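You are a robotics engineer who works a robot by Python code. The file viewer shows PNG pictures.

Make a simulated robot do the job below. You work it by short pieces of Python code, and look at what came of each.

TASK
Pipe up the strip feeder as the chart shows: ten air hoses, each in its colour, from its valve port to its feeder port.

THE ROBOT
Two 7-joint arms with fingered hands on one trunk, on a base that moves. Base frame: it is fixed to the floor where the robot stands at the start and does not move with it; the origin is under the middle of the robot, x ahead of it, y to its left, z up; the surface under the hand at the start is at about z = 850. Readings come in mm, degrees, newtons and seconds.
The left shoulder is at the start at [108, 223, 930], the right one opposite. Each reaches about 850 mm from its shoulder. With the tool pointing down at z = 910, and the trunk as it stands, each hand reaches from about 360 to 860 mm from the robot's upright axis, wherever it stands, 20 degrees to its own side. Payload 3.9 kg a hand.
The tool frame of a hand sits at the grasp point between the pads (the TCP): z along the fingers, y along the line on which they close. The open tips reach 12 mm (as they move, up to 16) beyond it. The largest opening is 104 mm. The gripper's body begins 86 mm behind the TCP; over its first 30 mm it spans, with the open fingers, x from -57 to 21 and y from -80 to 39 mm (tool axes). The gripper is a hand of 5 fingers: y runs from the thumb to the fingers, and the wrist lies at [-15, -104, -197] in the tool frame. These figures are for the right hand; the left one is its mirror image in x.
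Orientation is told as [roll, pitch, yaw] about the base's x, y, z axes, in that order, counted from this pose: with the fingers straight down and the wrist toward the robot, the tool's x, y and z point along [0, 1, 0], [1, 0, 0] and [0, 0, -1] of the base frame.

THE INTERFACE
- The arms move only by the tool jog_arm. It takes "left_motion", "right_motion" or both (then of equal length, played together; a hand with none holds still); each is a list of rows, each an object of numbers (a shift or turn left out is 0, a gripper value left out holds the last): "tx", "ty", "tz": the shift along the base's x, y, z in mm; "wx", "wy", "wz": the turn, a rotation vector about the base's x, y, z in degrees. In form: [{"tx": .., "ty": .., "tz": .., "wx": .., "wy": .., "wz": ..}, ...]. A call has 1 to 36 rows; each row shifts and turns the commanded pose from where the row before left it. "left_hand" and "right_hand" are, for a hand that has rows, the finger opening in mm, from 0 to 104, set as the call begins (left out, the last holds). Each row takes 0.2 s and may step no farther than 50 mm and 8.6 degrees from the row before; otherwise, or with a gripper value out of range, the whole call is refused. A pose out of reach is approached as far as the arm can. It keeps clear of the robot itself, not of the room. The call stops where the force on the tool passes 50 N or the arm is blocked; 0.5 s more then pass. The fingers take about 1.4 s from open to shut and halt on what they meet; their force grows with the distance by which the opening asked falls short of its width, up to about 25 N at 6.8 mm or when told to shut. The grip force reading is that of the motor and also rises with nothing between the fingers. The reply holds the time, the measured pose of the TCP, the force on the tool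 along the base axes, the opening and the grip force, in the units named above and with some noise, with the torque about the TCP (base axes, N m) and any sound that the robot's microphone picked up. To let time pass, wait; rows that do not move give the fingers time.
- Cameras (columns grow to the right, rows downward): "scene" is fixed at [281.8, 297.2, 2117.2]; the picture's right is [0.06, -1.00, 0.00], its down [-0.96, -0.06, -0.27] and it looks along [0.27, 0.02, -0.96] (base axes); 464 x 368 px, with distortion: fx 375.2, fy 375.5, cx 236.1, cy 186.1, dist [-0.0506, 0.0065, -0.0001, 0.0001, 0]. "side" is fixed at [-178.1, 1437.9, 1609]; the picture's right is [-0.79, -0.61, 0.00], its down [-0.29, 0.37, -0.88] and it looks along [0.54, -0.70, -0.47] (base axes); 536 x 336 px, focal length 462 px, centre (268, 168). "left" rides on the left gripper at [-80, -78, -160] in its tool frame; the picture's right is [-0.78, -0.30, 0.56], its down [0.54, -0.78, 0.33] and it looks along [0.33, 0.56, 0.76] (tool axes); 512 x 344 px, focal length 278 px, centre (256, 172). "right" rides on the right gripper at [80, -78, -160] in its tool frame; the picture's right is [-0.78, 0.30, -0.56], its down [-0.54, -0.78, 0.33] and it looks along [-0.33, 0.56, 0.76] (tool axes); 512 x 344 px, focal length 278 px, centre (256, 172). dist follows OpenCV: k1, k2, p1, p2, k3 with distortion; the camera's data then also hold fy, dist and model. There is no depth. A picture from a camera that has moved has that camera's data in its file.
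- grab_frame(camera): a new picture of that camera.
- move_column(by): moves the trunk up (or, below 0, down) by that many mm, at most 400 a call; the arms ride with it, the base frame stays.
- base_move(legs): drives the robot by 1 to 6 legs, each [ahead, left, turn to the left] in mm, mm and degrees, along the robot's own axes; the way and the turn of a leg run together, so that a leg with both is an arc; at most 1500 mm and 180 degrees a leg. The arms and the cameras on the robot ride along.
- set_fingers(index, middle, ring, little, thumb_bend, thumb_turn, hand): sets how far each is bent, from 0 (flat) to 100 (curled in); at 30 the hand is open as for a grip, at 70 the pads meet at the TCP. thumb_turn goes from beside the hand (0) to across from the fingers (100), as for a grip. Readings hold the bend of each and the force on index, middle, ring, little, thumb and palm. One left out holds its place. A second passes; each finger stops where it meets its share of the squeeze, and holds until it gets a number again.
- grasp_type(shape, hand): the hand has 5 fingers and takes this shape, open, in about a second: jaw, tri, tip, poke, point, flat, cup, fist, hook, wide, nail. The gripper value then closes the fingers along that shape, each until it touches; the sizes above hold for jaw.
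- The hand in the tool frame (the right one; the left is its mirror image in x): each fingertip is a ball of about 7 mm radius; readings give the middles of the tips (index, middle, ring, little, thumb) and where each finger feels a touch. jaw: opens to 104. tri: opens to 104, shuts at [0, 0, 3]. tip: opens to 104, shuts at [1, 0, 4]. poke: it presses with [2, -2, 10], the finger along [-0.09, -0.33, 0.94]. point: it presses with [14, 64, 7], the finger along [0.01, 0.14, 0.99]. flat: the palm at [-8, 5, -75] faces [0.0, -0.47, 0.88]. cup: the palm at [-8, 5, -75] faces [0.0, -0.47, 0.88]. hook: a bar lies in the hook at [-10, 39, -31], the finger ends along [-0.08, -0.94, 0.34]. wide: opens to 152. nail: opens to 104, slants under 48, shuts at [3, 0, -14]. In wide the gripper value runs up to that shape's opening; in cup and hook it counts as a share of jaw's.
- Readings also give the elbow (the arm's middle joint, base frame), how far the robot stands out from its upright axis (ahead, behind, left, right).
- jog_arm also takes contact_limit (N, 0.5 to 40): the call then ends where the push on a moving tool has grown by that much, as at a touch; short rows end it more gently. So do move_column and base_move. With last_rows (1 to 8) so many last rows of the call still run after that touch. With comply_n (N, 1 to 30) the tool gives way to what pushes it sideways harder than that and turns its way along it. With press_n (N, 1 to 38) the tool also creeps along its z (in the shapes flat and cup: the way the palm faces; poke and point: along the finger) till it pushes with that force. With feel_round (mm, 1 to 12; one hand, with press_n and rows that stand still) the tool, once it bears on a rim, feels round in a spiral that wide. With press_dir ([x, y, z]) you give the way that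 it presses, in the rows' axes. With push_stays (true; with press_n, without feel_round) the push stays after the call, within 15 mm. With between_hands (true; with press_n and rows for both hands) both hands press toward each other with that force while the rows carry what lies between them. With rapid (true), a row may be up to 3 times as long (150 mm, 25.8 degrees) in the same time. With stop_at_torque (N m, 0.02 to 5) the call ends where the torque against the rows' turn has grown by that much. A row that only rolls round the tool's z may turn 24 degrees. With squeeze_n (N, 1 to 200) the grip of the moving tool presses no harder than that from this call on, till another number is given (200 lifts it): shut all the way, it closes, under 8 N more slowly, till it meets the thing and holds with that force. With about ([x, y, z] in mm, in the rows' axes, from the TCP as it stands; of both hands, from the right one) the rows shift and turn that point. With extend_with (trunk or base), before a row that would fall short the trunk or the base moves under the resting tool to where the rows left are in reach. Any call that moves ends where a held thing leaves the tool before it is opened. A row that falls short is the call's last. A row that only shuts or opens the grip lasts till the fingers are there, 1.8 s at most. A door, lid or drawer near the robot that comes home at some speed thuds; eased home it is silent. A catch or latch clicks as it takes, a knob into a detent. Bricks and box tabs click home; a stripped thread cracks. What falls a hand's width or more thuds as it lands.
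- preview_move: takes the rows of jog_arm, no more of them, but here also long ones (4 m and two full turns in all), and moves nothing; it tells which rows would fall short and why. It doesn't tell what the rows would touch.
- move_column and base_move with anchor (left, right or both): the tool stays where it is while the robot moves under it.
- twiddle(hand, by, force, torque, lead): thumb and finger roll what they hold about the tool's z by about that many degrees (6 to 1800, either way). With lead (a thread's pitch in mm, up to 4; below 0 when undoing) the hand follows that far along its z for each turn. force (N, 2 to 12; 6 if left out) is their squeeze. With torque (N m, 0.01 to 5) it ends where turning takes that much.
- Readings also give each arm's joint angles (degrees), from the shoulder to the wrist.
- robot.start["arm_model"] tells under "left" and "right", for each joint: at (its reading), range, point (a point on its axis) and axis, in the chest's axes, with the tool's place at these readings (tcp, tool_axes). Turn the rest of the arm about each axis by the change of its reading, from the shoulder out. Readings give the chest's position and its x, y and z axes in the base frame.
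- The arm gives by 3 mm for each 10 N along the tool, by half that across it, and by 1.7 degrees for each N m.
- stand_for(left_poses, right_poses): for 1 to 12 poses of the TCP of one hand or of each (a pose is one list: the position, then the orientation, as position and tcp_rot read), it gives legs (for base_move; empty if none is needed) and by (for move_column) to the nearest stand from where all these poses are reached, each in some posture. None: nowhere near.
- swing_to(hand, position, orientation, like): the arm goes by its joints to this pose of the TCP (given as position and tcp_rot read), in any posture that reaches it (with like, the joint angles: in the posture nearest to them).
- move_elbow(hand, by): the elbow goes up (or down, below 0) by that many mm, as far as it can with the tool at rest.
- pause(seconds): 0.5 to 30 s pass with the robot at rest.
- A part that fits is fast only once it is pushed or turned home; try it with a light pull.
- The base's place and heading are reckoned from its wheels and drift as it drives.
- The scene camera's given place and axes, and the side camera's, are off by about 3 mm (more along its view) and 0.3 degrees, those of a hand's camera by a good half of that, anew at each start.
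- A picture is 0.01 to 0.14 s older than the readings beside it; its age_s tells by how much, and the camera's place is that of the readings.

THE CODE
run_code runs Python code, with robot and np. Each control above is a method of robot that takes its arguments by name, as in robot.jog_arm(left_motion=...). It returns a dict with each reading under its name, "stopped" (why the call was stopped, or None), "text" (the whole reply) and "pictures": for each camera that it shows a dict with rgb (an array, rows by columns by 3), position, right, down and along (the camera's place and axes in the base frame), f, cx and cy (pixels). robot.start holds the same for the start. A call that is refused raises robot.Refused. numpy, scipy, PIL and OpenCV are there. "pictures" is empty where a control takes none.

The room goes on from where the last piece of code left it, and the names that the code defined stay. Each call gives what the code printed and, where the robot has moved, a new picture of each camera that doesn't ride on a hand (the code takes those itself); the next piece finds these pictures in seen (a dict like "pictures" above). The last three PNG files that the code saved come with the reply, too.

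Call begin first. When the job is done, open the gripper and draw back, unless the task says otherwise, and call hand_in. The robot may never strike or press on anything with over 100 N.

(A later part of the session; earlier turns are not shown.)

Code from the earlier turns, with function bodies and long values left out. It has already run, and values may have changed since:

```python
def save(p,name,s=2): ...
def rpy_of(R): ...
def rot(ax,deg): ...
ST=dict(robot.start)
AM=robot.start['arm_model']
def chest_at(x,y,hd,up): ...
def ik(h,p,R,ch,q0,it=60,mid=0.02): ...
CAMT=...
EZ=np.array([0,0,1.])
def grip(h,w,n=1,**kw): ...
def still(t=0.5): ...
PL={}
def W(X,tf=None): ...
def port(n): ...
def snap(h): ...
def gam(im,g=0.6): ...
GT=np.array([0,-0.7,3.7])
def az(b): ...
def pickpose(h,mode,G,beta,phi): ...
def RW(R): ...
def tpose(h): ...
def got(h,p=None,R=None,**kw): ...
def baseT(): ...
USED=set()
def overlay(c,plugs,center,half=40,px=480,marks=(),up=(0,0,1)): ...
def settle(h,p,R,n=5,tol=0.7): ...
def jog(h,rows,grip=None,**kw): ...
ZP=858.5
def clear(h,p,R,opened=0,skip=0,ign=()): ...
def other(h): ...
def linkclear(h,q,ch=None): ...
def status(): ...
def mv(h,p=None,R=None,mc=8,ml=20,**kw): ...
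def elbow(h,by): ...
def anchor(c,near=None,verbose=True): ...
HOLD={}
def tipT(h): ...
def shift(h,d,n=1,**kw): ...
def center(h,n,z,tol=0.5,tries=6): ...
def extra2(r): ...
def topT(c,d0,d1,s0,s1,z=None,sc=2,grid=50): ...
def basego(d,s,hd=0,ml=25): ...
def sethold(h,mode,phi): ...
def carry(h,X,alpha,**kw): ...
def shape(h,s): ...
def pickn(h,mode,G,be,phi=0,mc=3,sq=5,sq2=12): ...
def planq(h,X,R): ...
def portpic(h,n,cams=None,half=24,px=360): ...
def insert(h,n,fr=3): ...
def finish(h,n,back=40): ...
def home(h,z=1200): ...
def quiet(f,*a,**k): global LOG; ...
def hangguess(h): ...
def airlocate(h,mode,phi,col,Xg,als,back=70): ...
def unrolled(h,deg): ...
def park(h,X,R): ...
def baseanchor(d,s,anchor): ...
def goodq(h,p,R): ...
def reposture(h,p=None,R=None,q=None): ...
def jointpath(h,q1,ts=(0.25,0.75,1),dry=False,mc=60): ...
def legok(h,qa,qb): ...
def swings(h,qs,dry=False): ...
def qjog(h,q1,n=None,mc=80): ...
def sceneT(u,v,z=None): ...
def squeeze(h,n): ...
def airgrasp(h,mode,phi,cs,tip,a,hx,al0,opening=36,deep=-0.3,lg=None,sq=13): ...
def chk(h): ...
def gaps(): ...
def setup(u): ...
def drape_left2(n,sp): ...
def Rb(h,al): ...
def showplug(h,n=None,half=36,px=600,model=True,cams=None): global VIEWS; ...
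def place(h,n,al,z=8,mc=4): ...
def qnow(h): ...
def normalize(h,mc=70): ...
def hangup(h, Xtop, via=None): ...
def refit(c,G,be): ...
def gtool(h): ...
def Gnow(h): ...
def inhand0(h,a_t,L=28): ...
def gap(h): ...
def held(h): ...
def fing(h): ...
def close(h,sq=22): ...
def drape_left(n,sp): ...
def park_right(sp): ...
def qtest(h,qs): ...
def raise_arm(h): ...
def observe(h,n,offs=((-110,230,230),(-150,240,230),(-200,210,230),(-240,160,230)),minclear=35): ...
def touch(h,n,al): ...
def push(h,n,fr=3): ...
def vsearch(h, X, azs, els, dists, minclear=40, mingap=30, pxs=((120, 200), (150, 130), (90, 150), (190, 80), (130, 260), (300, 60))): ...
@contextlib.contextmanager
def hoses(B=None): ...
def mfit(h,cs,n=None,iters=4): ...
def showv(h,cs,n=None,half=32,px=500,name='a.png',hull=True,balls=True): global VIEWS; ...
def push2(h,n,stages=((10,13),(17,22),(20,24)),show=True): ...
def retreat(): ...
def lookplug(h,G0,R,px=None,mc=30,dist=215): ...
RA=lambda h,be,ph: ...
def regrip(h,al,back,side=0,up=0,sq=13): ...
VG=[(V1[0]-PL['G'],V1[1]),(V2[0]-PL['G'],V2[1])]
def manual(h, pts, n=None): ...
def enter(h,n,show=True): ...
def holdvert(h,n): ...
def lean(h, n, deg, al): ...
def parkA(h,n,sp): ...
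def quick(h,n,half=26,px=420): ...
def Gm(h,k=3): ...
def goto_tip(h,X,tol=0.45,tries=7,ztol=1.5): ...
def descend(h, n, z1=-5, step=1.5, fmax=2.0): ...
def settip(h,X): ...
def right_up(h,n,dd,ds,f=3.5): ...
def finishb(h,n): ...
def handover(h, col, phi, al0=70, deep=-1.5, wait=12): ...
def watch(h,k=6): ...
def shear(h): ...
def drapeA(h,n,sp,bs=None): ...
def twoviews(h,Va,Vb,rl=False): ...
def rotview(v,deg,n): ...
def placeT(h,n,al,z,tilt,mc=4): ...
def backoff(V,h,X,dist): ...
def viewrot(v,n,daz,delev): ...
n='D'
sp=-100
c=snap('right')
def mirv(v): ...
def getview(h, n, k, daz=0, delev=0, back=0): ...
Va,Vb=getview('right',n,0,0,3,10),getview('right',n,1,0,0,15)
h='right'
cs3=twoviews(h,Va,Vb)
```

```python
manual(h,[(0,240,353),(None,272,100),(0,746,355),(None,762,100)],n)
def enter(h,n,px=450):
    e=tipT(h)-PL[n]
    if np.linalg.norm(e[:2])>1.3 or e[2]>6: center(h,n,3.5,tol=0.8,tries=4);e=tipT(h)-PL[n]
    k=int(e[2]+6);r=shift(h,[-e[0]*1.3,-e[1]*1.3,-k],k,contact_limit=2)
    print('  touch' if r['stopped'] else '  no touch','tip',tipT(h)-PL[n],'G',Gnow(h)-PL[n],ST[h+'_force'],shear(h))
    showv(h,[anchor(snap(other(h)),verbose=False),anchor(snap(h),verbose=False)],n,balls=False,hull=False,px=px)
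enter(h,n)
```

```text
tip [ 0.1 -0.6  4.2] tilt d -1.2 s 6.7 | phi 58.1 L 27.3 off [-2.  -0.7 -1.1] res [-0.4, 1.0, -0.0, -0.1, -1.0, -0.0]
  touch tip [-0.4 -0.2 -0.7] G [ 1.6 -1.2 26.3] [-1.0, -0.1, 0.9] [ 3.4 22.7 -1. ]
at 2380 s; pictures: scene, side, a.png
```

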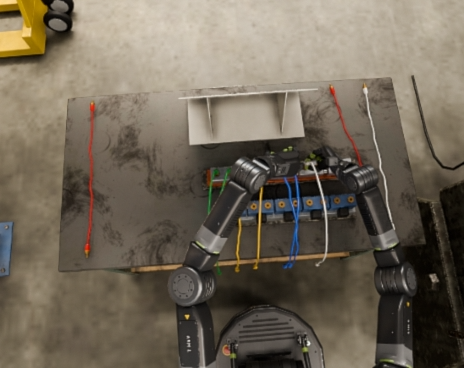

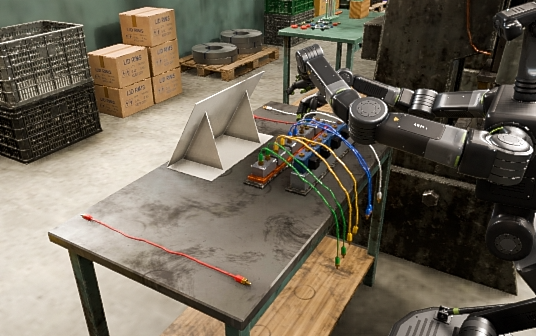

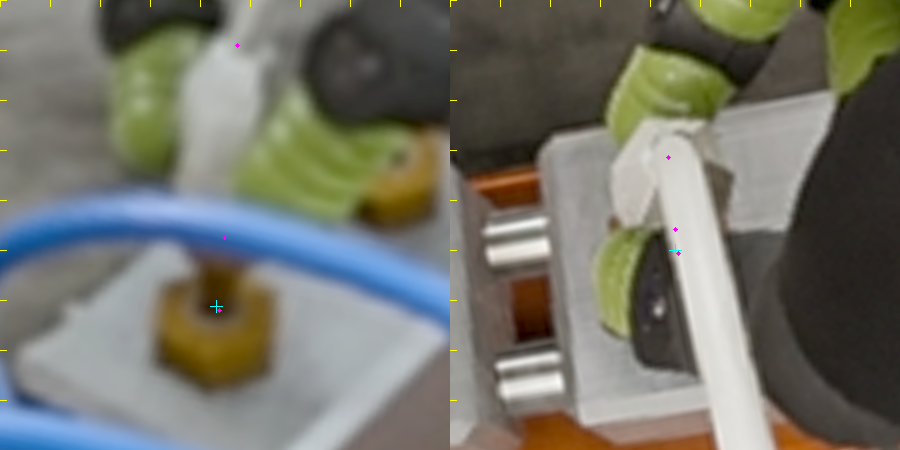

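```python
right_up(h,n,-0.4,2.8);print(shear(h),'G',Gnow(h)-PL[n],'tip',tipT(h)-PL[n],ST[h+'_force'])
cs3=twoviews(h,Va,Vb);showv(h,cs3[:2],n,balls=False,half=32,hull=False,px=450);print(shear(h),'G',Gnow(h)-PL[n],ST[h+'_force'])
```

```text
[ 3.4 22.7 -1. ] G [ 0.5  0.3 24.7] tip [-1.4  1.2 -2.4] [-0.4, -1.1, 2.8]
[ 3.4 22.7 -1. ] G [ 0.9  1.2 24.7] [0.5, -0.7, 2.8]
at 2384 s; pictures: scene, side, a.png
```

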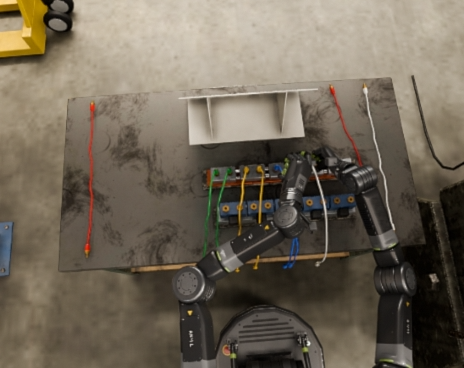

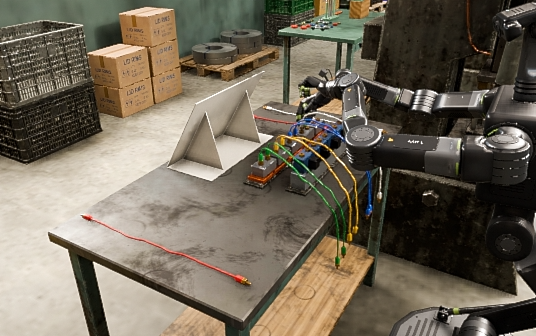

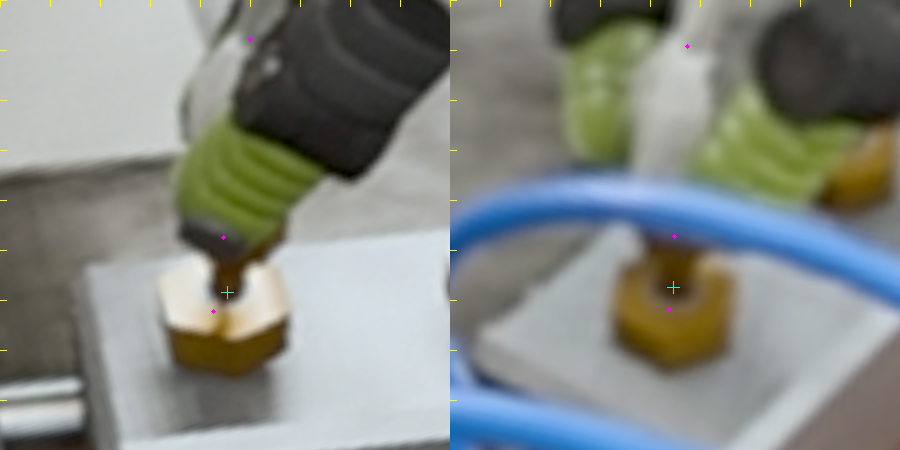

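```python
def lean(h,n,deg,al):
    Gt=Gnow(h);k_=int(np.ceil(abs(deg)/4))
    for k in range(k_):
        p,R=tpose(h);G=Gnow(h);G0=np.array([Gt[0],Gt[1],G[2]]);z=tipT(h)[2]
        Rn=rot(np.cross(az(al),EZ),deg/k_)@R
        got(h,G0-Rn@gtool(h),Rn,step=3,ang=2,contact_limit=8)
        p,R=tpose(h);HOLD[h]=(R.T@(np.array([PL[n][0],PL[n][1],z+Gnow(h)[2]-G[2]])+np.r_[(Gnow(h)-Gt)[:2],0]-p),R.T@(-EZ))
    print('  lean phi %.1f'%np.degrees(np.arcsin(HOLD[h][1][2])),'G',Gnow(h)-PL[n],ST[h+'_force'],shear(h))
def gripped(h):
    ff=ST[h+'_finger forces'];return 17<gap(h)<34 and ff[0]+ff[1]>1.5 and ff[4]>1.5 and abs(shear(h)[0])<11
def push2(h,n,stages=((10,13),(16,20),(20,23)),show=True):
    snapd=False;sq=0
    for f,s in stages:
        e=tipT(h)-PL[n]
        if snapd or not gripped(h) or e[2]<-18 or np.linalg.norm(e[:2])>4.5: break
        if s!=sq: squeeze(h,s);sq=s
        r=jog(h,[{}]*6,press_n=f,press_dir=[0,0,-1]);extra2(r);snapd|='snap' in r['text'];print('  press',f,tipT(h)-PL[n],ST[h+'_force'],shear(h))
    print('  G',Gnow(h)-PL[n])
    if show: showv(h,[anchor(snap(other(h)),verbose=False),anchor(snap(h),verbose=False)],n,balls=False,hull=False,px=400)
    return snapd
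right_up(h,n,0,1.2,f=6);holdvert(h,n);print(tipT(h)-PL[n],Gnow(h)-PL[n])
lean(h,n,6,88);print(push2(h,n))
```

```text
[ 0.   0.  -3.2] [ 1.4  1.3 23.9]
  lean phi 45.8 G [ 1.3  0.9 21.5] [-0.5, 0.8, 4.0] [ 3.4 22.7 -1. ]
  press 10 [ 0.5  0.6 -6.5] [1.5, 0.5, 9.6] [ 1.5 22.6  1.3]
  press 16 [  0.7   0.2 -10.4] [1.5, 0.8, 13.7] [ 2.5 22.2  0.4]
  >> heard: snap
  press 20 [ -0.    0.9 -14.1] [0.5, 0.2, 17.8] [ 3.8 22.2  0.4]
  G [ 0.9  1.9 13.2]
True
at 2394 s; pictures: scene, side, a.png
```

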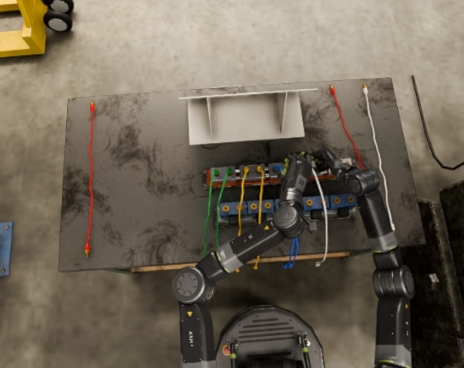

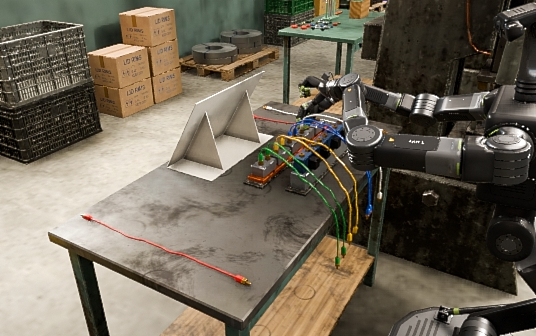

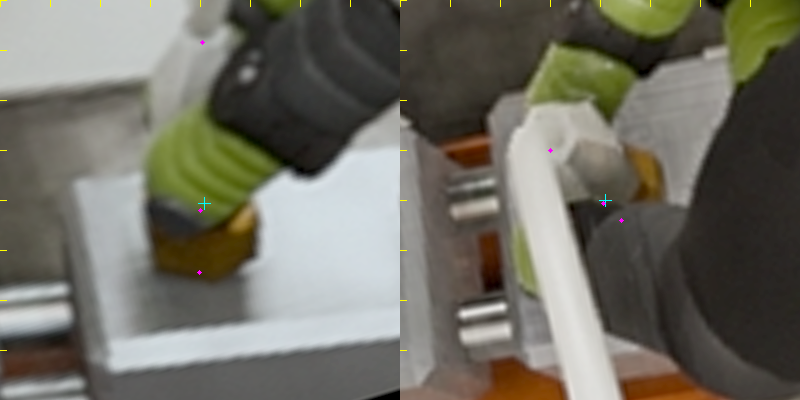

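```python
finishb('right',n)
c=snap('left');save(gam(overlay(c,[],port(n)+[0,-10,20],half=90,px=500)['ov'],0.8),'a.png',1);status();print(USED)
```

```text
pull F -1.0 dz 1.1
Traceback (most recent call last):
  File "code247", line 1, in <module>
    finishb('right',n)
    ~~~~~~~^^^^^^^^^^^
  File "code215", line 3, in finishb
    if not pulltest(h): raise Stop('pull test')
                        ^^^^^^^^^^^^^^^^^^^^^^^
Stop: pull test
at 2401 s; pictures: scene, side
```

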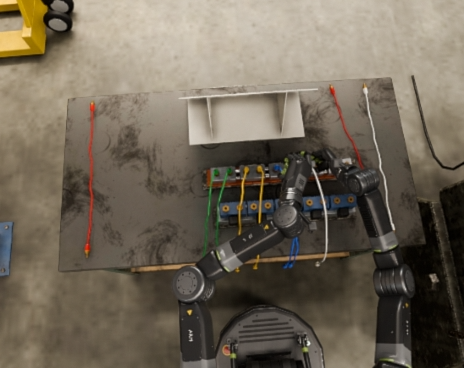

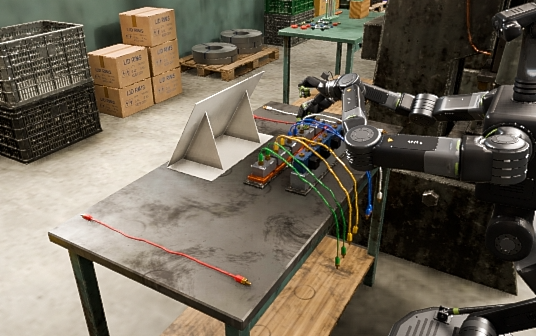

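```python
def pulltest(h):
    z0=Gnow(h)[2]
    for i in range(18):
        r=jog(h,[dict(tz=1.5 if ST[h+'_force'][2]<3 else 2.5)]+[{}]*2)
        F=ST[h+'_force'][2]
        if F<-3 or Gnow(h)[2]-z0>6: break
    print('  pull F %.1f dz %.1f'%(F,Gnow(h)[2]-z0));extra2(r);return F<-3
finishb('right',n)
c=snap('left');save(gam(overlay(c,[],port(n)+[0,-10,20],half=90,px=500)['ov'],0.8),'a.png',1);status();print(USED)
```

```text
pull F -4.1 dz -0.4
right t 2407.5 p [706.0, 46.9, 951.4] rpy [43.1, 10.8, -6.0] F [0.6, 0.0, -0.7] w 26.5 gf 0.0 q [72.1, 23.1, -36.6, 53.1, 63.1, -64.7, 43.0] stop None
   err 4.6 mm 0.1 deg
left [ 110.6   -0.1 1056.1] elbow [-229.   295.2 1085.8] hand (90.1, 'plugF', 5) links (142, 'sol', 4) q [ 86   6 -72  75  16 -60  21]
right [ 145.2 -207.   960.6] elbow [-261.7 -298.4 1056.1] hand (30.0, 'feeder', 0) links (110, 'valve', 5) q [ 78  26 -32  38  69 -68  26]
{'D', 'K', 'E', 'F', 'J', 'H', 'G'}
at 2410 s; pictures: scene, side, a.png
```

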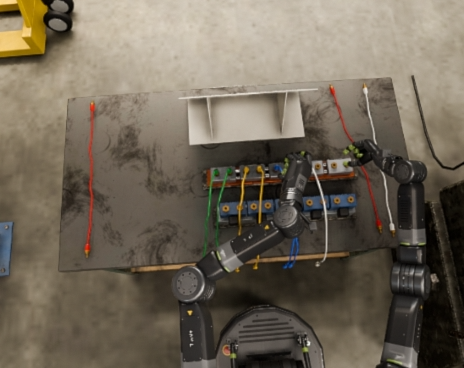

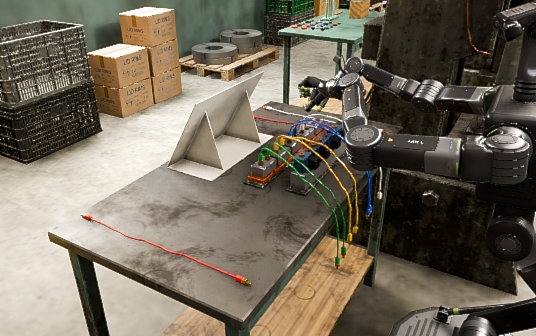

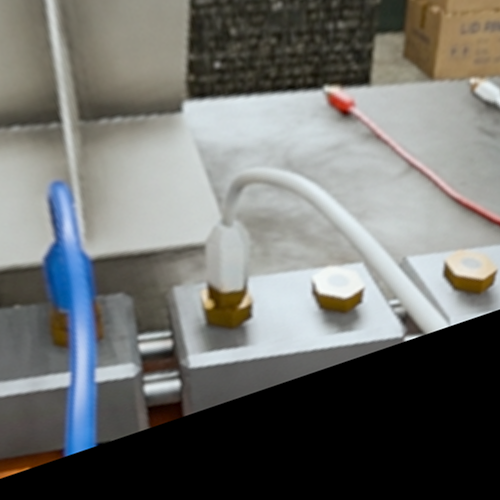

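```python
retreat()
for G0,be in (([-76,-361,ZP],185),([-62,-315,ZP],190)):
    p,R=pickpose('left','a',G0,be,0);p=np.array(G0)-R@np.array([-2.5,-0.5,-14.8])
    pw,Rw=W(p),RW(R)
    r=robot.stand_for(left_poses=[list(pw)+list(rpy_of(Rw))]);print(r['text'][:300])
print(ST['robot x, y, heading'],baseT())
```

```text
left t 2414.8 p [374.6, 376.1, 1199.4] rpy [-19.9, -9.9, -7.6] F [0.6, -0.1, -0.7] w 35.3 gf 0.0 q [84.7, 49.3, -25.1, 112.6, 85.2, -98.8, 45.5] stop None
   err 4.4 mm 0.3 deg
legs: [[150.0, -150.0, 0.0]]
by: -100.0
legs: [[150.0, -150.0, 0.0]]
by: 0.0
[-31.1, 122.5, 7.2] [-585.9   57.3    0. ]
at 2418 s; pictures: scene, side
```

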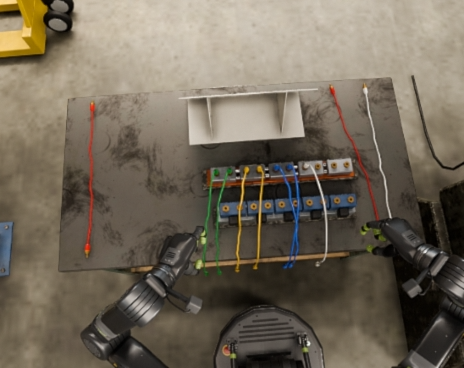

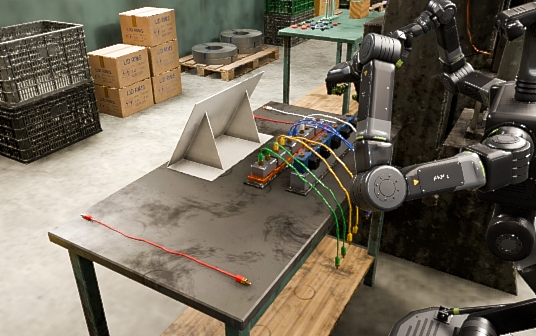

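```python
for bs in ((-560,60,0),(-520,40,0),(-600,30,0)):
    ch=chest_at(*bs,170)
    for G0,be in (([-76,-361,ZP],185),([-62,-315,ZP],190)):
        for mode in 'ab':
            p,R=pickpose('right',mode,G0,be,0);p=np.array(G0)-R@np.array([2.5,-0.5,-14.8])
            out=[]
            for q0 in ([70,34,-54,82,95,-83,-50],[80,40,-40,80,60,-70,30],[80,40,-40,80,60,-70,120]):
                q,e,m=ik('right',p,R,ch,q0,it=50)
                if e<3: out.append((round(m),np.round(q).astype(int).tolist(),linkclear('right',q,ch)))
            print(bs,G0[1],mode,max(out) if out else None,clear('right',p,R,8,ign=('table',)))
print(AM['right']['range'])
```

```text
(-560, 60, 0) -361 a (21, [69, 57, -60, 58, 111, -94, -97], (99, 'guard', 0)) (70.5, 'vplate', 12)
(-560, 60, 0) -361 b (13, [85, 59, -92, 98, 53, -102, 124], (88, 'valve', 7)) (29.3, 'valve', 23)
(-560, 60, 0) -315 a (21, [72, 53, -63, 59, 111, -94, -96], (123, 'guard', 0)) (27.0, 'vplate', 1)
(-560, 60, 0) -315 b (13, [88, 54, -95, 99, 54, -102, 125], (69, 'sol', 7)) (15.7, 'valve', 23)
(-520, 40, 0) -361 a (25, [61, 65, -55, 74, 113, -90, -90], (62, 'guard', 0)) (70.5, 'vplate', 12)
(-520, 40, 0) -361 b (10, [86, 62, -94, 108, 54, -105, 131], (88, 'valve', 7)) (29.3, 'valve', 23)
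(-520, 40, 0) -315 a (26, [65, 60, -59, 75, 112, -89, -88], (89, 'guard', 0)) (27.0, 'vplate', 1)
(-520, 40, 0) -315 b (10, [89, 56, -98, 109, 56, -105, 133], (69, 'sol', 7)) (15.7, 'valve', 23)
(-600, 30, 0) -361 a (20, [74, 49, -62, 48, 108, -95, -97], (101, 'guard', 0)) (70.5, 'vplate', 12)
(-600, 30, 0) -361 b (14, [88, 50, -95, 89, 55, -101, 124], (89, 'valve', 7)) (29.3, 'valve', 23)
(-600, 30, 0) -315 a (20, [75, 44, -64, 48, 108, -95, -97], (130, 'guard', 0)) (27.0, 'vplate', 1)
(-600, 30, 0) -315 b (14, [89, 45, -97, 89, 56, -101, 125], (69, 'sol', 7)) (15.7, 'valve', 23)
[[-66.0, 170.0], [-23.0, 147.0], [-147.0, 147.0], [2.0, 144.0], [-164.0, 164.0], [-115.0, 115.0], [-172.0, 172.0]]
at 2418 s; pictures: none, as the robot has not moved
```

```python
shape('right','nail');grip('right',27,2)
G0=np.array([-76,-361,ZP]);R=pickpose('right','a',G0,185,0)[1]
mv('right',[-60,-240,1130],pickpose('right','a',G0,135,0)[1],ml=60);status()
mv('right',[-30,-320,1060],R,ml=60);status()
c=lookplug('right',G0,R);status();save(gam(c['rgb']),'b.png',1.2)
```

```text
left [-152.   258.2 1199.7] elbow [-334.6  524.  1109.3] hand (248.1, 'valve', 0) links (252, 'table', 0) q [ 85  49 -25 112  85 -99  46]
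right [ -61.9 -238.9 1130.3] elbow [-320.1 -392.5 1107.5] hand (150.0, 'valve', 0) links (145, 'guard', 0) q [  85   46  -32   83   84 -104  -13]
left [-151.1  258.6 1198.5] elbow [-338.3  525.4 1110.6] hand (246.6, 'valve', 0) links (253, 'table', 0) q [ 86  50 -26 112  86 -99  46]
right [ -29.9 -319.4 1058.3] elbow [-284.8 -351.  1161.9] hand (102.8, 'valve', 0) links (139, 'wheel', 4) q [ 100   38  -60   31  102 -116  -90]
right t 2426.2 p [568.1, -194.5, 901.6] rpy [-0.1, -0.1, 102.2] F [0.3, -0.4, -0.1] w 27.0 gf 0.0 q [84.9, 43.7, -72.0, 37.9, 113.3, -98.4, -98.8] stop None
   err 5.0 mm 0.1 deg
left [-150.8  258.4 1200. ] elbow [-338.7  525.3 1112.5] hand (247.8, 'valve', 0) links (258, 'table', 0) q [ 84  50 -26 113  85 -98  45]
right [ -32.3 -332.7  903. ] elbow [-307.7 -374.9 1096.6] hand (40.0, 'table', 0) links (163, 'guard', 0) q [ 85  44 -72  38 113 -98 -99]
at 2427 s; pictures: scene, side, a.png, b.png
```

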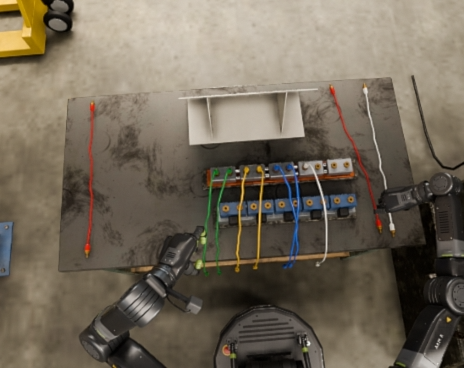

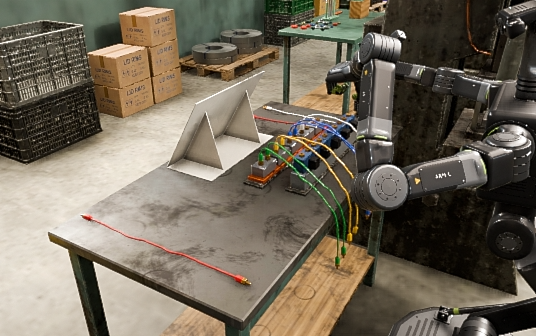

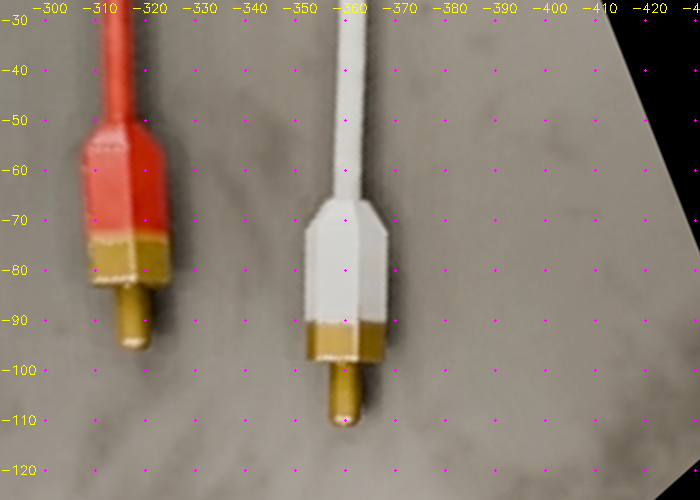

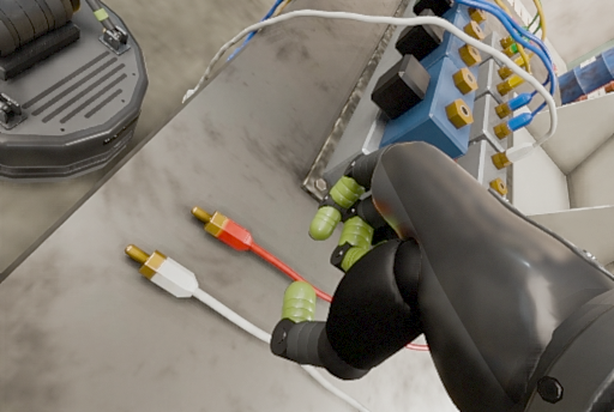

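```python
G,be,ov=refit(c,[-81,-360],179)
ok=quiet(pickn,'right','a',G,be,0);print(ok);print(LOG[-300:])
c=snap('right');save(np.hstack([ov,overlay(c,[],W(Gnow('right')),half=45,px=330)['ov']]),'a.png',1)
if ok:
    for X_,be_,ph in (([-80,-360,930],165,8),([-60,-355,1030],120,25),([-20,-345,1160],75,50),([10,-335,1290],50,75),([20,-330,1380],42,90),([20,-330,1430],42,92)):
        planq('right',X_,RA('right',be_,ph));chk('right');print(linkclear('right',qnow('right')),clear('right',*tpose('right')))
    still(1);gaps();status()
```

```text
G [ -81.3 -360.1  858.5] beta -181.3
False
F [-0.6, 0.7, 2.9]
  gap 11.8 gf 3.8 ff [0.0, 0.1, 0.0, 0.0, 0.1, 0.0] tips [3.5, 4.9, -13.7]  [2.8, -6.8, -14.8] G [ -81.7 -358.5  877.3] F [0.5, -0.7, 0.4]
  gap 10.3 gf 11.2 ff [0.1, 0.0, 0.1, 0.0, 0.0, 0.0] tips [4.0, 3.3, -13.7]  [1.9, -6.7, -14.7] G [ -81.7 -359.7  876.4] F [-0.5, -0.2, -0.5]
at 2437 s; pictures: scene, side, a.png
```

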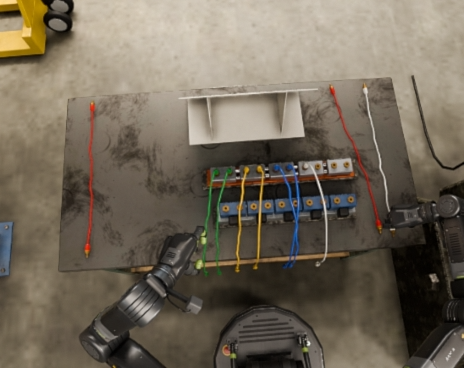

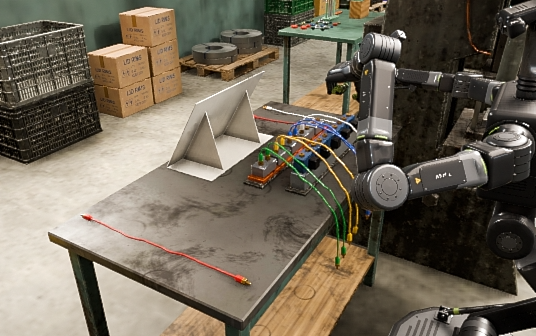

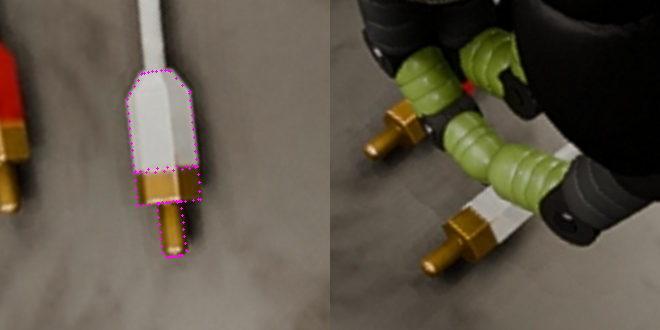

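```python
print(LOG);status()
```

```text
gap 42.9 gf 0.1 ff [0.0, 0.1, 0.0, 0.0, 0.1, 0.1] tips [2.0, 21.5, -14.9]  [2.5, -21.4, -15.1] G [ -80.8 -359.5  873. ] F [-0.1, -0.1, 0.2]
  touch [0.1 0.8 8.6] [-0.7, 0.3, 0.8]
  gap 43.1 gf 0.0 ff [2.7, 0.0, 0.1, 0.0, 0.0, 0.0] tips [2.5, 21.7, -14.0]  [2.5, -21.4, -15.1] G [ -80.6 -359.6  868.1] F [-0.7, 0.4, 2.4]
  gap 21.2 gf 5.1 ff [5.1, 0.0, 0.0, 0.1, 5.3, 0.0] tips [3.7, 7.9, -13.0]  [2.9, -13.2, -15.0] G [ -81.5 -361.   867.5] F [-0.6, 0.7, 2.9]
  gap 11.8 gf 3.8 ff [0.0, 0.1, 0.0, 0.0, 0.1, 0.0] tips [3.5, 4.9, -13.7]  [2.8, -6.8, -14.8] G [ -81.7 -358.5  877.3] F [0.5, -0.7, 0.4]
  gap 10.3 gf 11.2 ff [0.1, 0.0, 0.1, 0.0, 0.0, 0.0] tips [4.0, 3.3, -13.7]  [1.9, -6.7, -14.7] G [ -81.7 -359.7  876.4] F [-0.5, -0.2, -0.5]

left [-151.   258.1 1200.1] elbow [-340.7  527.8 1110.7] hand (247.9, 'valve', 0) links (258, 'table', 0) q [ 84  50 -26 113  85 -98  45]
right [ -78.7 -358.   862.2] elbow [-369.  -425.6 1076.5] hand (-0.7, 'table', 0) links (90, 'guard', 0) q [ 76  57 -70  55 116 -89 -93]
at 2437 s; pictures: none, as the robot has not moved
```

```python
def pickn(h,mode,G,be,phi=0,mc=3,sq=5,sq2=12,w=27):
    G=np.array([G[0],G[1],858.5]);p,R=pickpose(h,mode,G,be,phi)
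    gt=np.array([-2.5 if h=='left' else 2.5,-0.5,-14.8]);p=G-R@gt
    pre=G-R@GT+[0,0,45]
    mv(h,pre,R,grip=w,mc=mc);grip(h,w,3)
    got(h,p+[0,0,14],R,step=12);settle(h,p+[0,0,14],R,n=3,tol=1.2);fing(h)
    r=shift(h,[0,0,-22],14,contact_limit=2);print('  touch' if r['stopped'] else '  NO touch',Gnow(h)-G,ST[h+'_force'])
    jog(h,[{}]*4,press_n=3,press_dir=[0,0,-1]);fing(h)
    if Gnow(h)[2]-G[2]>3.5:
        print('too high',ST[h+'_touch']);shift(h,[0,0,25],3);return False
    for i in range(4):
        jog(h,[{}]*5,grip=0,squeeze_n=sq,press_n=3,press_dir=[0,0,-1]);fing(h)
        if ST[h+'_gripper_force']>sq*0.7: break
    shift(h,[0,0,24],3);fing(h)
    jog(h,[{}]*3,grip=0,squeeze_n=sq2);fing(h)
    ok=held(h)
    if ok: sethold(h,mode,phi)
    return ok
shift('right',[0,0,30],2);grip('right',22,4)
c=lookplug('right',G0,R) if False else None
p_,R_=tpose('right');mv('right',[-32,-333,905],R_);still();c=snap('right')
G,be,ov=refit(c,[-81,-360],179);save(gam(topT(c,-130,-30,-420,-290,sc=5,grid=10),0.7),'b.png',1)
ok=quiet(pickn,'right','a',G+[-3,-2.5,0],be,0,w=22);print(ok);print(LOG)
```

```text
G [ -81.2 -360.2  858.5] beta -182.0
True
  gap 37.3 gf 0.0 ff [0.0, 0.0, 0.1, 0.0, 0.0, 0.0] tips [1.3, 18.1, -14.8]  [2.2, -19.2, -14.9] G [ -82.7 -363.   872.6] F [0.1, 0.5, -0.6]
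  touch [ 1.2  1.3 -1.5] [0.9, -1.0, 1.2]
  gap 38.2 gf 0.0 ff [3.2, 0.0, 0.0, 0.0, 0.0, 0.0] tips [2.6, 19.0, -14.1]  [2.2, -19.2, -14.9] G [ -83.1 -361.1  857.2] F [-0.8, -0.9, 3.2]
  gap 26.3 gf 5.1 ff [6.2, 0.1, 0.1, 0.0, 4.9, 0.1] tips [3.4, 12.4, -13.7]  [3.1, -13.9, -14.8] G [ -84.  -361.4  856.6] F [0.3, 0.5, 3.4]
  gap 26.3 gf 5.3 ff [3.9, 0.1, 0.0, 0.0, 3.5, 0.0] tips [3.4, 12.4, -13.7]  [3.1, -13.9, -14.8] G [ -84.9 -361.9  879.5] F [0.6, -0.6, -0.2]
  gap 23.2 gf 12.4 ff [9.4, 0.0, 0.0, 0.0, 9.5, 0.0] tips [4.3, 9.2, -13.8]  [3.1, -13.9, -14.8] G [ -85.2 -363.3  879.3] F [0.4, -0.1, -0.4]
at 2455 s; pictures: scene, side, b.png
```

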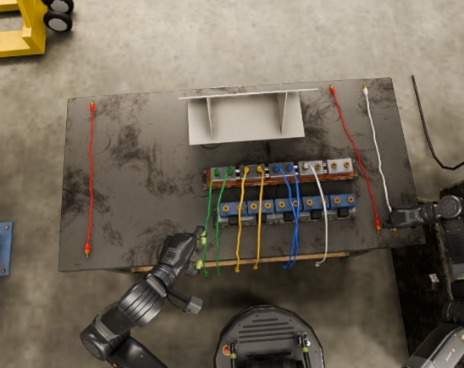

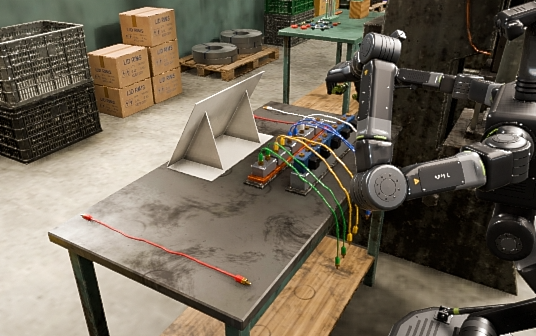

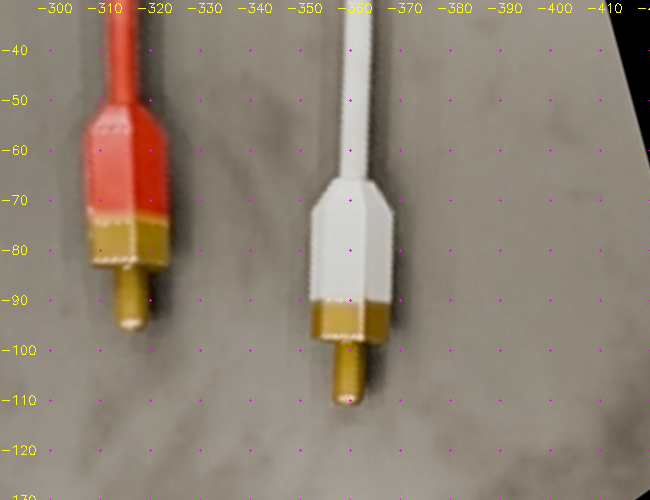

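```python
def liftright():
    for X_,be_,ph in (([-80,-355,930],165,8),([-60,-355,1030],120,25),([-20,-345,1160],75,50),([10,-335,1290],50,75),([20,-330,1380],42,90),([10,-320,1450],42,92)):
        planq('right',X_,RA('right',be_,ph));chk('right');print(linkclear('right',qnow('right')),clear('right',*tpose('right')))
liftright();still(1);gaps();status()
```

```text
(89, 'guard', 0) (53.7, 'table', 0)
(58, 'guard', 0) (76.7, 'wheel', 22)
(33, 'guard', 0) (51.1, 'wheel', 22)
(37, 'guard', 0) (107.3, 'wheel', 22)
(53, 'guard', 0) (141.1, 'wheel', 22)
(73, 'wheel', 0) (149.2, 'wheel', 22)
  gaps 51.3 0.0 23.7 12.2
left [-151.   257.1 1199.6] elbow [-338.6  525.7 1112. ] hand (247.4, 'valve', 0) links (258, 'table', 0) q [ 84  50 -26 113  85 -98  45]
right [  19.1 -311.1 1447.4] elbow [-385.3 -438.5 1199.9] hand (149.1, 'wheel', 22) links (73, 'wheel', 0) q [112  59 -58  81  65 -50 110]
at 2467 s; pictures: scene, side
```

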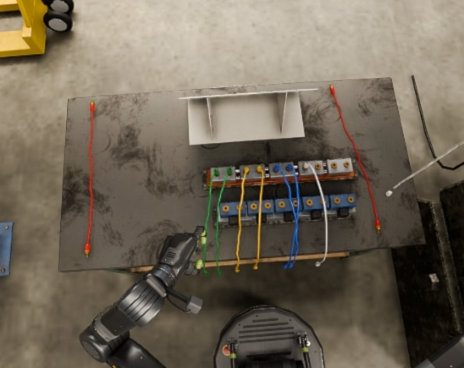

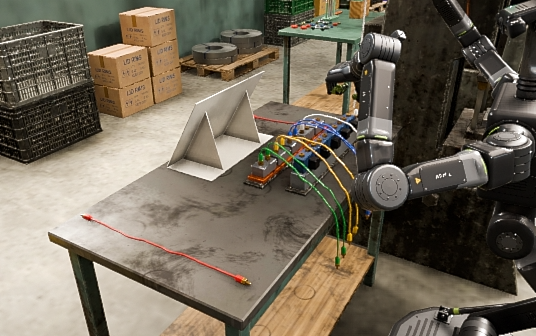

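```python
planq('right',[30,-290,1540],RA('right',45,95));chk('right');planq('right',[20,-230,1600],RA('right',50,100));chk('right');status();still(4)
basego(-540,600,0);chk('right');status()
planq('right',[150,600,1500],RA('right',70,92));chk('right');still(8);status()
```

```text
left [-151.1  257.5 1199.6] elbow [-338.6  525.7 1112. ] hand (247.5, 'valve', 0) links (258, 'table', 0) q [ 84  50 -26 113  85 -98  45]
right [  31.2 -218.4 1600.7] elbow [-332.4 -339.3 1295.2] hand (217.2, 'wheel', 22) links (160, 'wheel', 0) q [128  35 -56  53  69 -51 102]
base [-543.3  597.3    0.1] up 176.0
left [-106.8  798.  1200. ] elbow [-294.4 1064.1 1114.3] hand (336.5, 'table', 5) links (346, 'table', 8) q [ 84  50 -26 113  85 -98  45]
right [  74.5  322.3 1599.7] elbow [-285.2  196.7 1294.9] hand (411.7, 'chart', 19) links (340, 'sol', 0) q [128  35 -56  53  69 -51 102]
left [-107.5  798.4 1199.4] elbow [-294.4 1064.1 1114.3] hand (335.9, 'table', 5) links (347, 'table', 8) q [ 84  50 -26 113  85 -98  46]
right [ 156.4  614.6 1498.9] elbow [-220.5  357.6 1279.9] hand (322.8, 'chart', 17) links (320, 'valve', 0) q [119   5 -55  35  76 -40  89]
at 2491 s; pictures: scene, side
```

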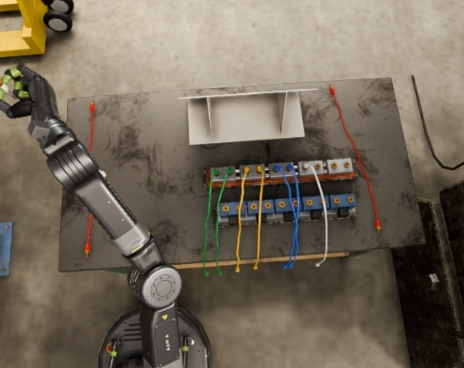

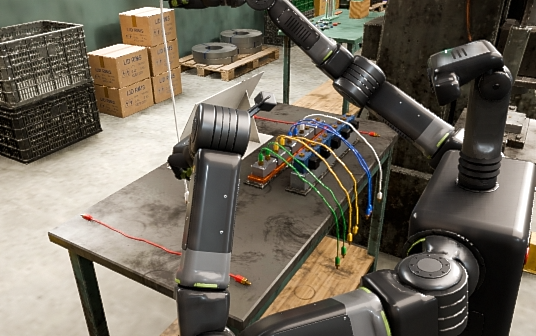

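```python
def laydown(se=590):
    basego(-480,620,0);chk('right')
    planq('right',[190,420,1440],RA('right',55,90));chk('right');still(6)
    for X_,be_,ph in (([195,420,1400],55,90),([195,470,1340],60,85),([180,540,1260],75,75),([130,600,1160],100,55),([50,se+20,1050],130,35),([-30,se+5,950],160,15),([-75,se,885],180,0)):
        planq('right',X_,RA('right',be_,ph));chk('right')
    r=shift('right',[0,0,-32],16,contact_limit=2);print(r['stopped'] is not None,Gnow('right'))
laydown()
c=snap('right');save(gam(c['rgb']),'a.png',1.2)
```

```text
base [-478.8  619.7   -0.1] up 175.0
Traceback (most recent call last):
  File "code257", line 7, in <module>
    laydown()
    ~~~~~~~^^
  File "code257", line 5, in laydown
    planq('right',X_,RA('right',be_,ph));chk('right')
    ~~~~~^^^^^^^^^^^^^^^^^^^^^^^^^^^^^^^
  File "code77", line 5, in planq
    def planq(h,X,R): return mv(h,np.array(X,float)-R@(inhand0(h,np.zeros(3))),R,step=25,ang=6)
                             ~~^^^^^^^^^^^^^^^^^^^^^^^^^^^^^^^^^^^^^^^^^^^^^^^^^^^^^^^^^^^^^^^^
  File "code50", line 24, in mv
    if cl[0]<min(mc,clear(h,p0,R0)[0]-0.5) or gap<min(15,handgap(h,p0,R0)-1) or lk[0]<min(ml,linkclear(h,ST[h+'_joint angles'])[0]-1): raise Stop('clearance %s %s %s'%(cl,gap,lk))
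                                                                                                                                       ^^^^^^^^^^^^^^^^^^^^^^^^^^^^^^^^^^^^^^^^^^^^
Stop: clearance (7.6, 'table', 0) 252 (89, 'sol', 0)
at 2513 s; pictures: scene, side
```

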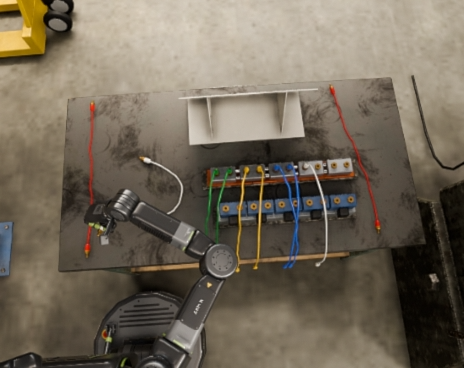

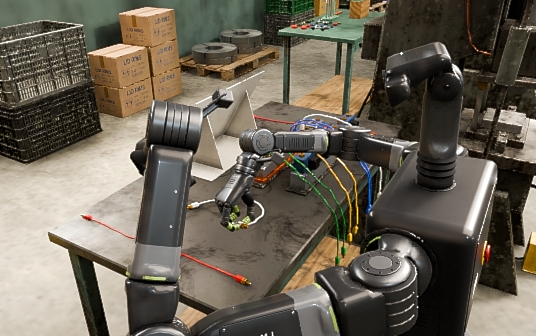

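```python
def setdown(h,X,be):
    planq(h,[X[0],X[1],900],RA(h,be,0));chk(h)
    r=shift(h,[0,0,-48],20,contact_limit=1.5);print(r['stopped'] is not None,Gnow(h))
    grip(h,30,4);shift(h,[0,0,45],3);still(1)
planq('right',[-70,530,930],RA('right',165,8));setdown('right',[-85,470],175)
c=snap('right');save(gam(c['rgb']),'a.png',1.2)
mv('right',tpose('right')[0]+[0,-30,150]);home('right')
```

```text
True [-83.9 471.9 858.1]
at 2529 s; pictures: scene, side, a.png
```

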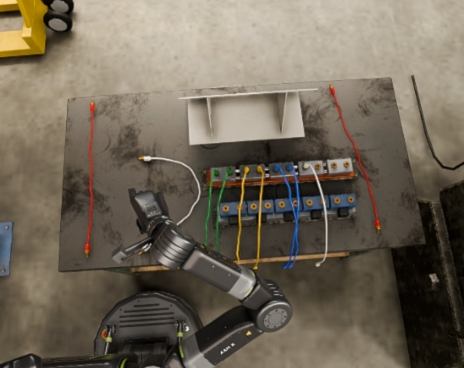

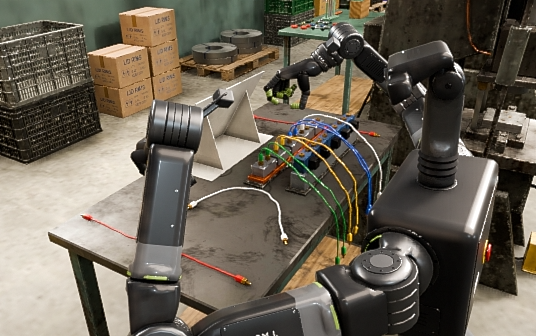

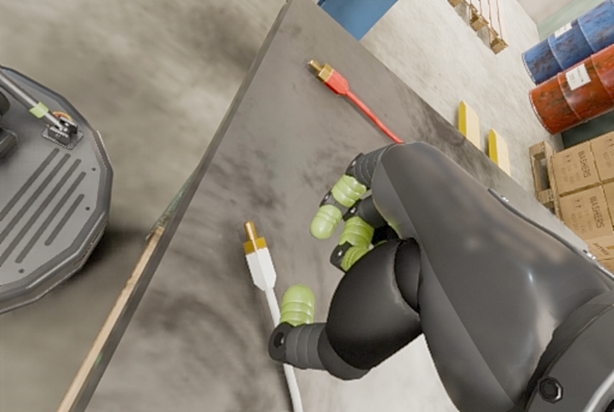

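```python
basego(-560,520,0);shape('right','tip');grip('right',36,2)
G0=np.array([-84,472,ZP]);R=pickpose('left','a',G0,140,0)[1]
mv('left',[-60,560,1120],pickpose('left','a',G0,200,0)[1]);c=lookplug('left',G0,R);status()
```

```text
base [-562.6  525.    -0.3] up 172.0
left [-65.7 420.7 905.6] elbow [-204.9  706.  1104.4] hand (42.6, 'table', 0) links (193, 'table', 0) q [ 90  -3 -86  45 120 -85 -83]
right [-128.4  317.7 1197.7] elbow [-373.4    8.8 1169. ] hand (252.1, 'valve', 0) links (314, 'sol', 0) q [105  63 -55 113  96 -80  45]
at 2541 s; pictures: scene, side, a.png
```

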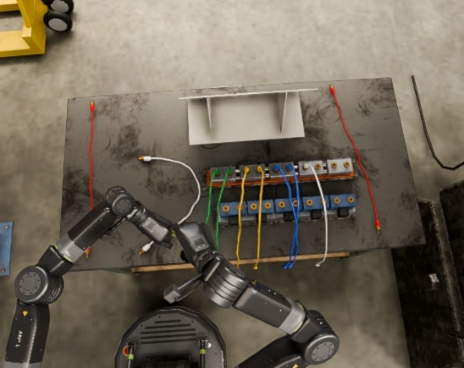

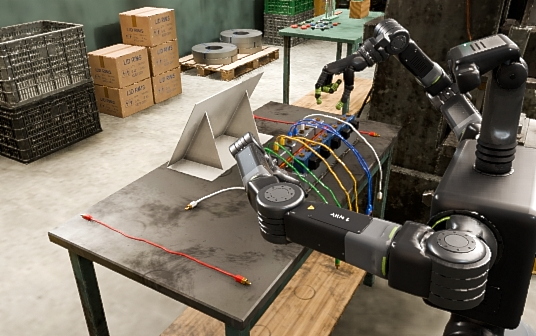

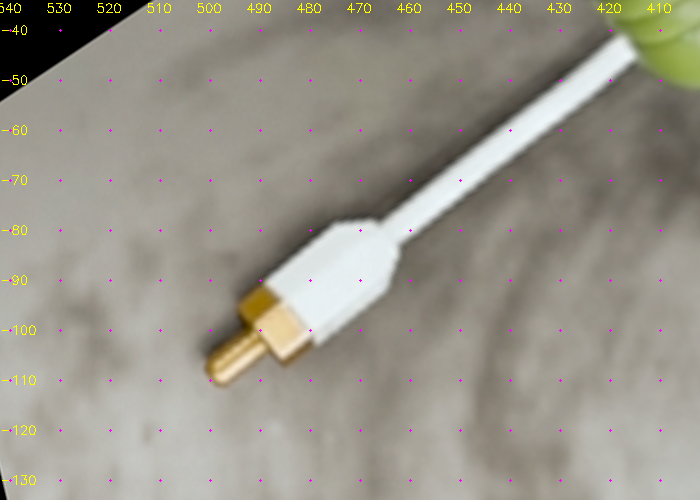

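```python
G,be,ov=refit(c,[-90,475.5],129)
ok=quiet(pickn,'left','a',G,be,0);print(ok);print(LOG[-300:])
if ok:
    for X_,be_,ph in (([-85,500,920],150,5),([-60,540,1020],200,25),([0,570,1150],255,55),([60,590,1300],285,82),([70,600,1400],298,90)):
        planq('left',X_,RA('left',be_,ph));chk('left')
    cs,tip,a,hx,ims=handover('right','white',36)
    save(np.hstack(ims),'a.png',1);status()
```

```text
G [-90.7 476.9 858.5] beta 129.1
True
 [0.0, -0.8, 3.6]
  gap 26.6 gf 5.1 ff [4.4, 0.0, 0.1, 0.0, 4.1, 0.0] tips [-3.3, 12.5, -13.3]  [-3.5, -14.0, -15.4] G [-91.3 478.4 880.8] F [-0.9, 0.4, -0.7]
  gap 24.5 gf 11.9 ff [9.8, 0.0, 0.0, 0.0, 9.7, 0.0] tips [-3.8, 10.7, -14.2]  [-3.2, -13.8, -14.0] G [-90.4 479.3 880.3] F [0.6, 0.2, -0.5]

left t 2565.3 p [560.5, 731.6, 1388.7] rpy [-89.1, -0.3, 33.2] F [-0.7, 0.1, -1.1] w 8.3 gf 11.9 q [158.1, 21.9, -146.7, 84.8, 163.2, 6.1, 74.4] stop None
   err 8.5 mm 2.2 deg
left hand would fall short: row 1, 2, 3 (row 1: joint 3, 5 at its end (1 is at the shoulder); short by 10.0 mm and 2.0 degrees; another posture of the arm reaches the last pose; with extend_with the robot looks for a place from which the rows are in reach)
left fingertips at the last pose, as now bent (base frame): [[492.0, 797.0, 1478.0], [455.0, 824.0, 1465.0], [450.0, 827.0, 1448.0], [445.0, 829.0, 1436.0], [473.0, 783.0, 1479.0]]
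Traceback (most recent call last):
  File "code77", line 5, in planq
    def planq(h,X,R): return mv(h,np.array(X,float)-R@(inhand0(h,np.zeros(3))),R,step=25,ang=6)
                             ~~^^^^^^^^^^^^^^^^^^^^^^^^^^^^^^^^^^^^^^^^^^^^^^^^^^^^^^^^^^^^^^^^
  File "code50", line 25, in mv
    r=got(h,p,R,**kw);lk=linkclear(h,ST[h+'_joint angles'])
  File "code37", line 19, in got
    def got(h,p=None,R=None,**kw): return go(h,None if p is None else W(p),None if R is None else RW(R),**kw)
                                          ~~^^^^^^^^^^^^^^^^^^^^^^^^^^^^^^^^^^^^^^^^^^^^^^^^^^^^^^^^^^^^^^^^^
  File "code28", line 7, in go
    if not t.startswith('every row'): print(t); raise Stop('unreachable')
                                                ^^^^^^^^^^^^^^^^^^^^^^^^^
Stop: unreachable
at 2565 s; pictures: scene, side
```

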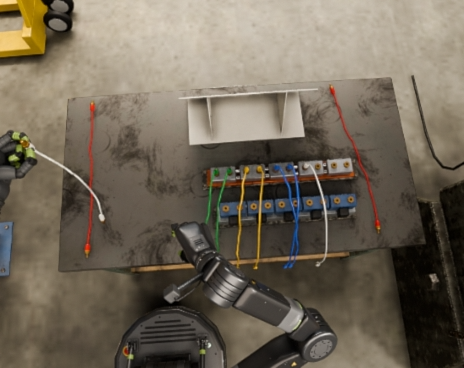

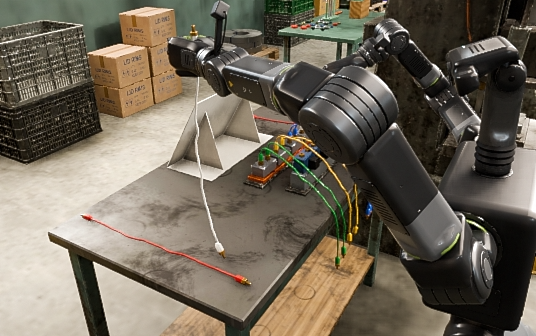

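```python
status()
for i in range(3):
    elbow('left',-130);chk('left');print(np.round(qnow('left')))
    if qnow('left')[2]>-55: break
status()
```

```text
left [  77.3  587.5 1388.7] elbow [-378.5  853.1 1395.2] hand (291.7, 'chart', 1) links (458, 'table', 9) q [ 158   22 -147   85  163    6   74]
right [-128.4  318.1 1197.8] elbow [-366.5   14.5 1163. ] hand (252.3, 'valve', 0) links (307, 'sol', 0) q [103  62 -52 113  96 -81  45]
elbow left [-378.5  853.1 1395.2] None
[ 158.   22. -147.   85.  163.    6.   74.]
elbow left [-378.5  853.1 1395.2] None
[ 158.   22. -147.   85.  163.    6.   74.]
elbow left [-378.5  853.1 1395.2] None
[ 158.   22. -147.   85.  163.    6.   74.]
left [  77.4  587.5 1388.4] elbow [-378.5  853.1 1395.2] hand (291.5, 'chart', 1) links (458, 'table', 9) q [ 158   22 -147   85  163    6   74]
right [-128.4  318.  1197.8] elbow [-366.5   14.5 1163. ] hand (252.3, 'valve', 0) links (307, 'sol', 0) q [103  62 -52 113  96 -81  45]
at 2568 s; pictures: scene, side
```

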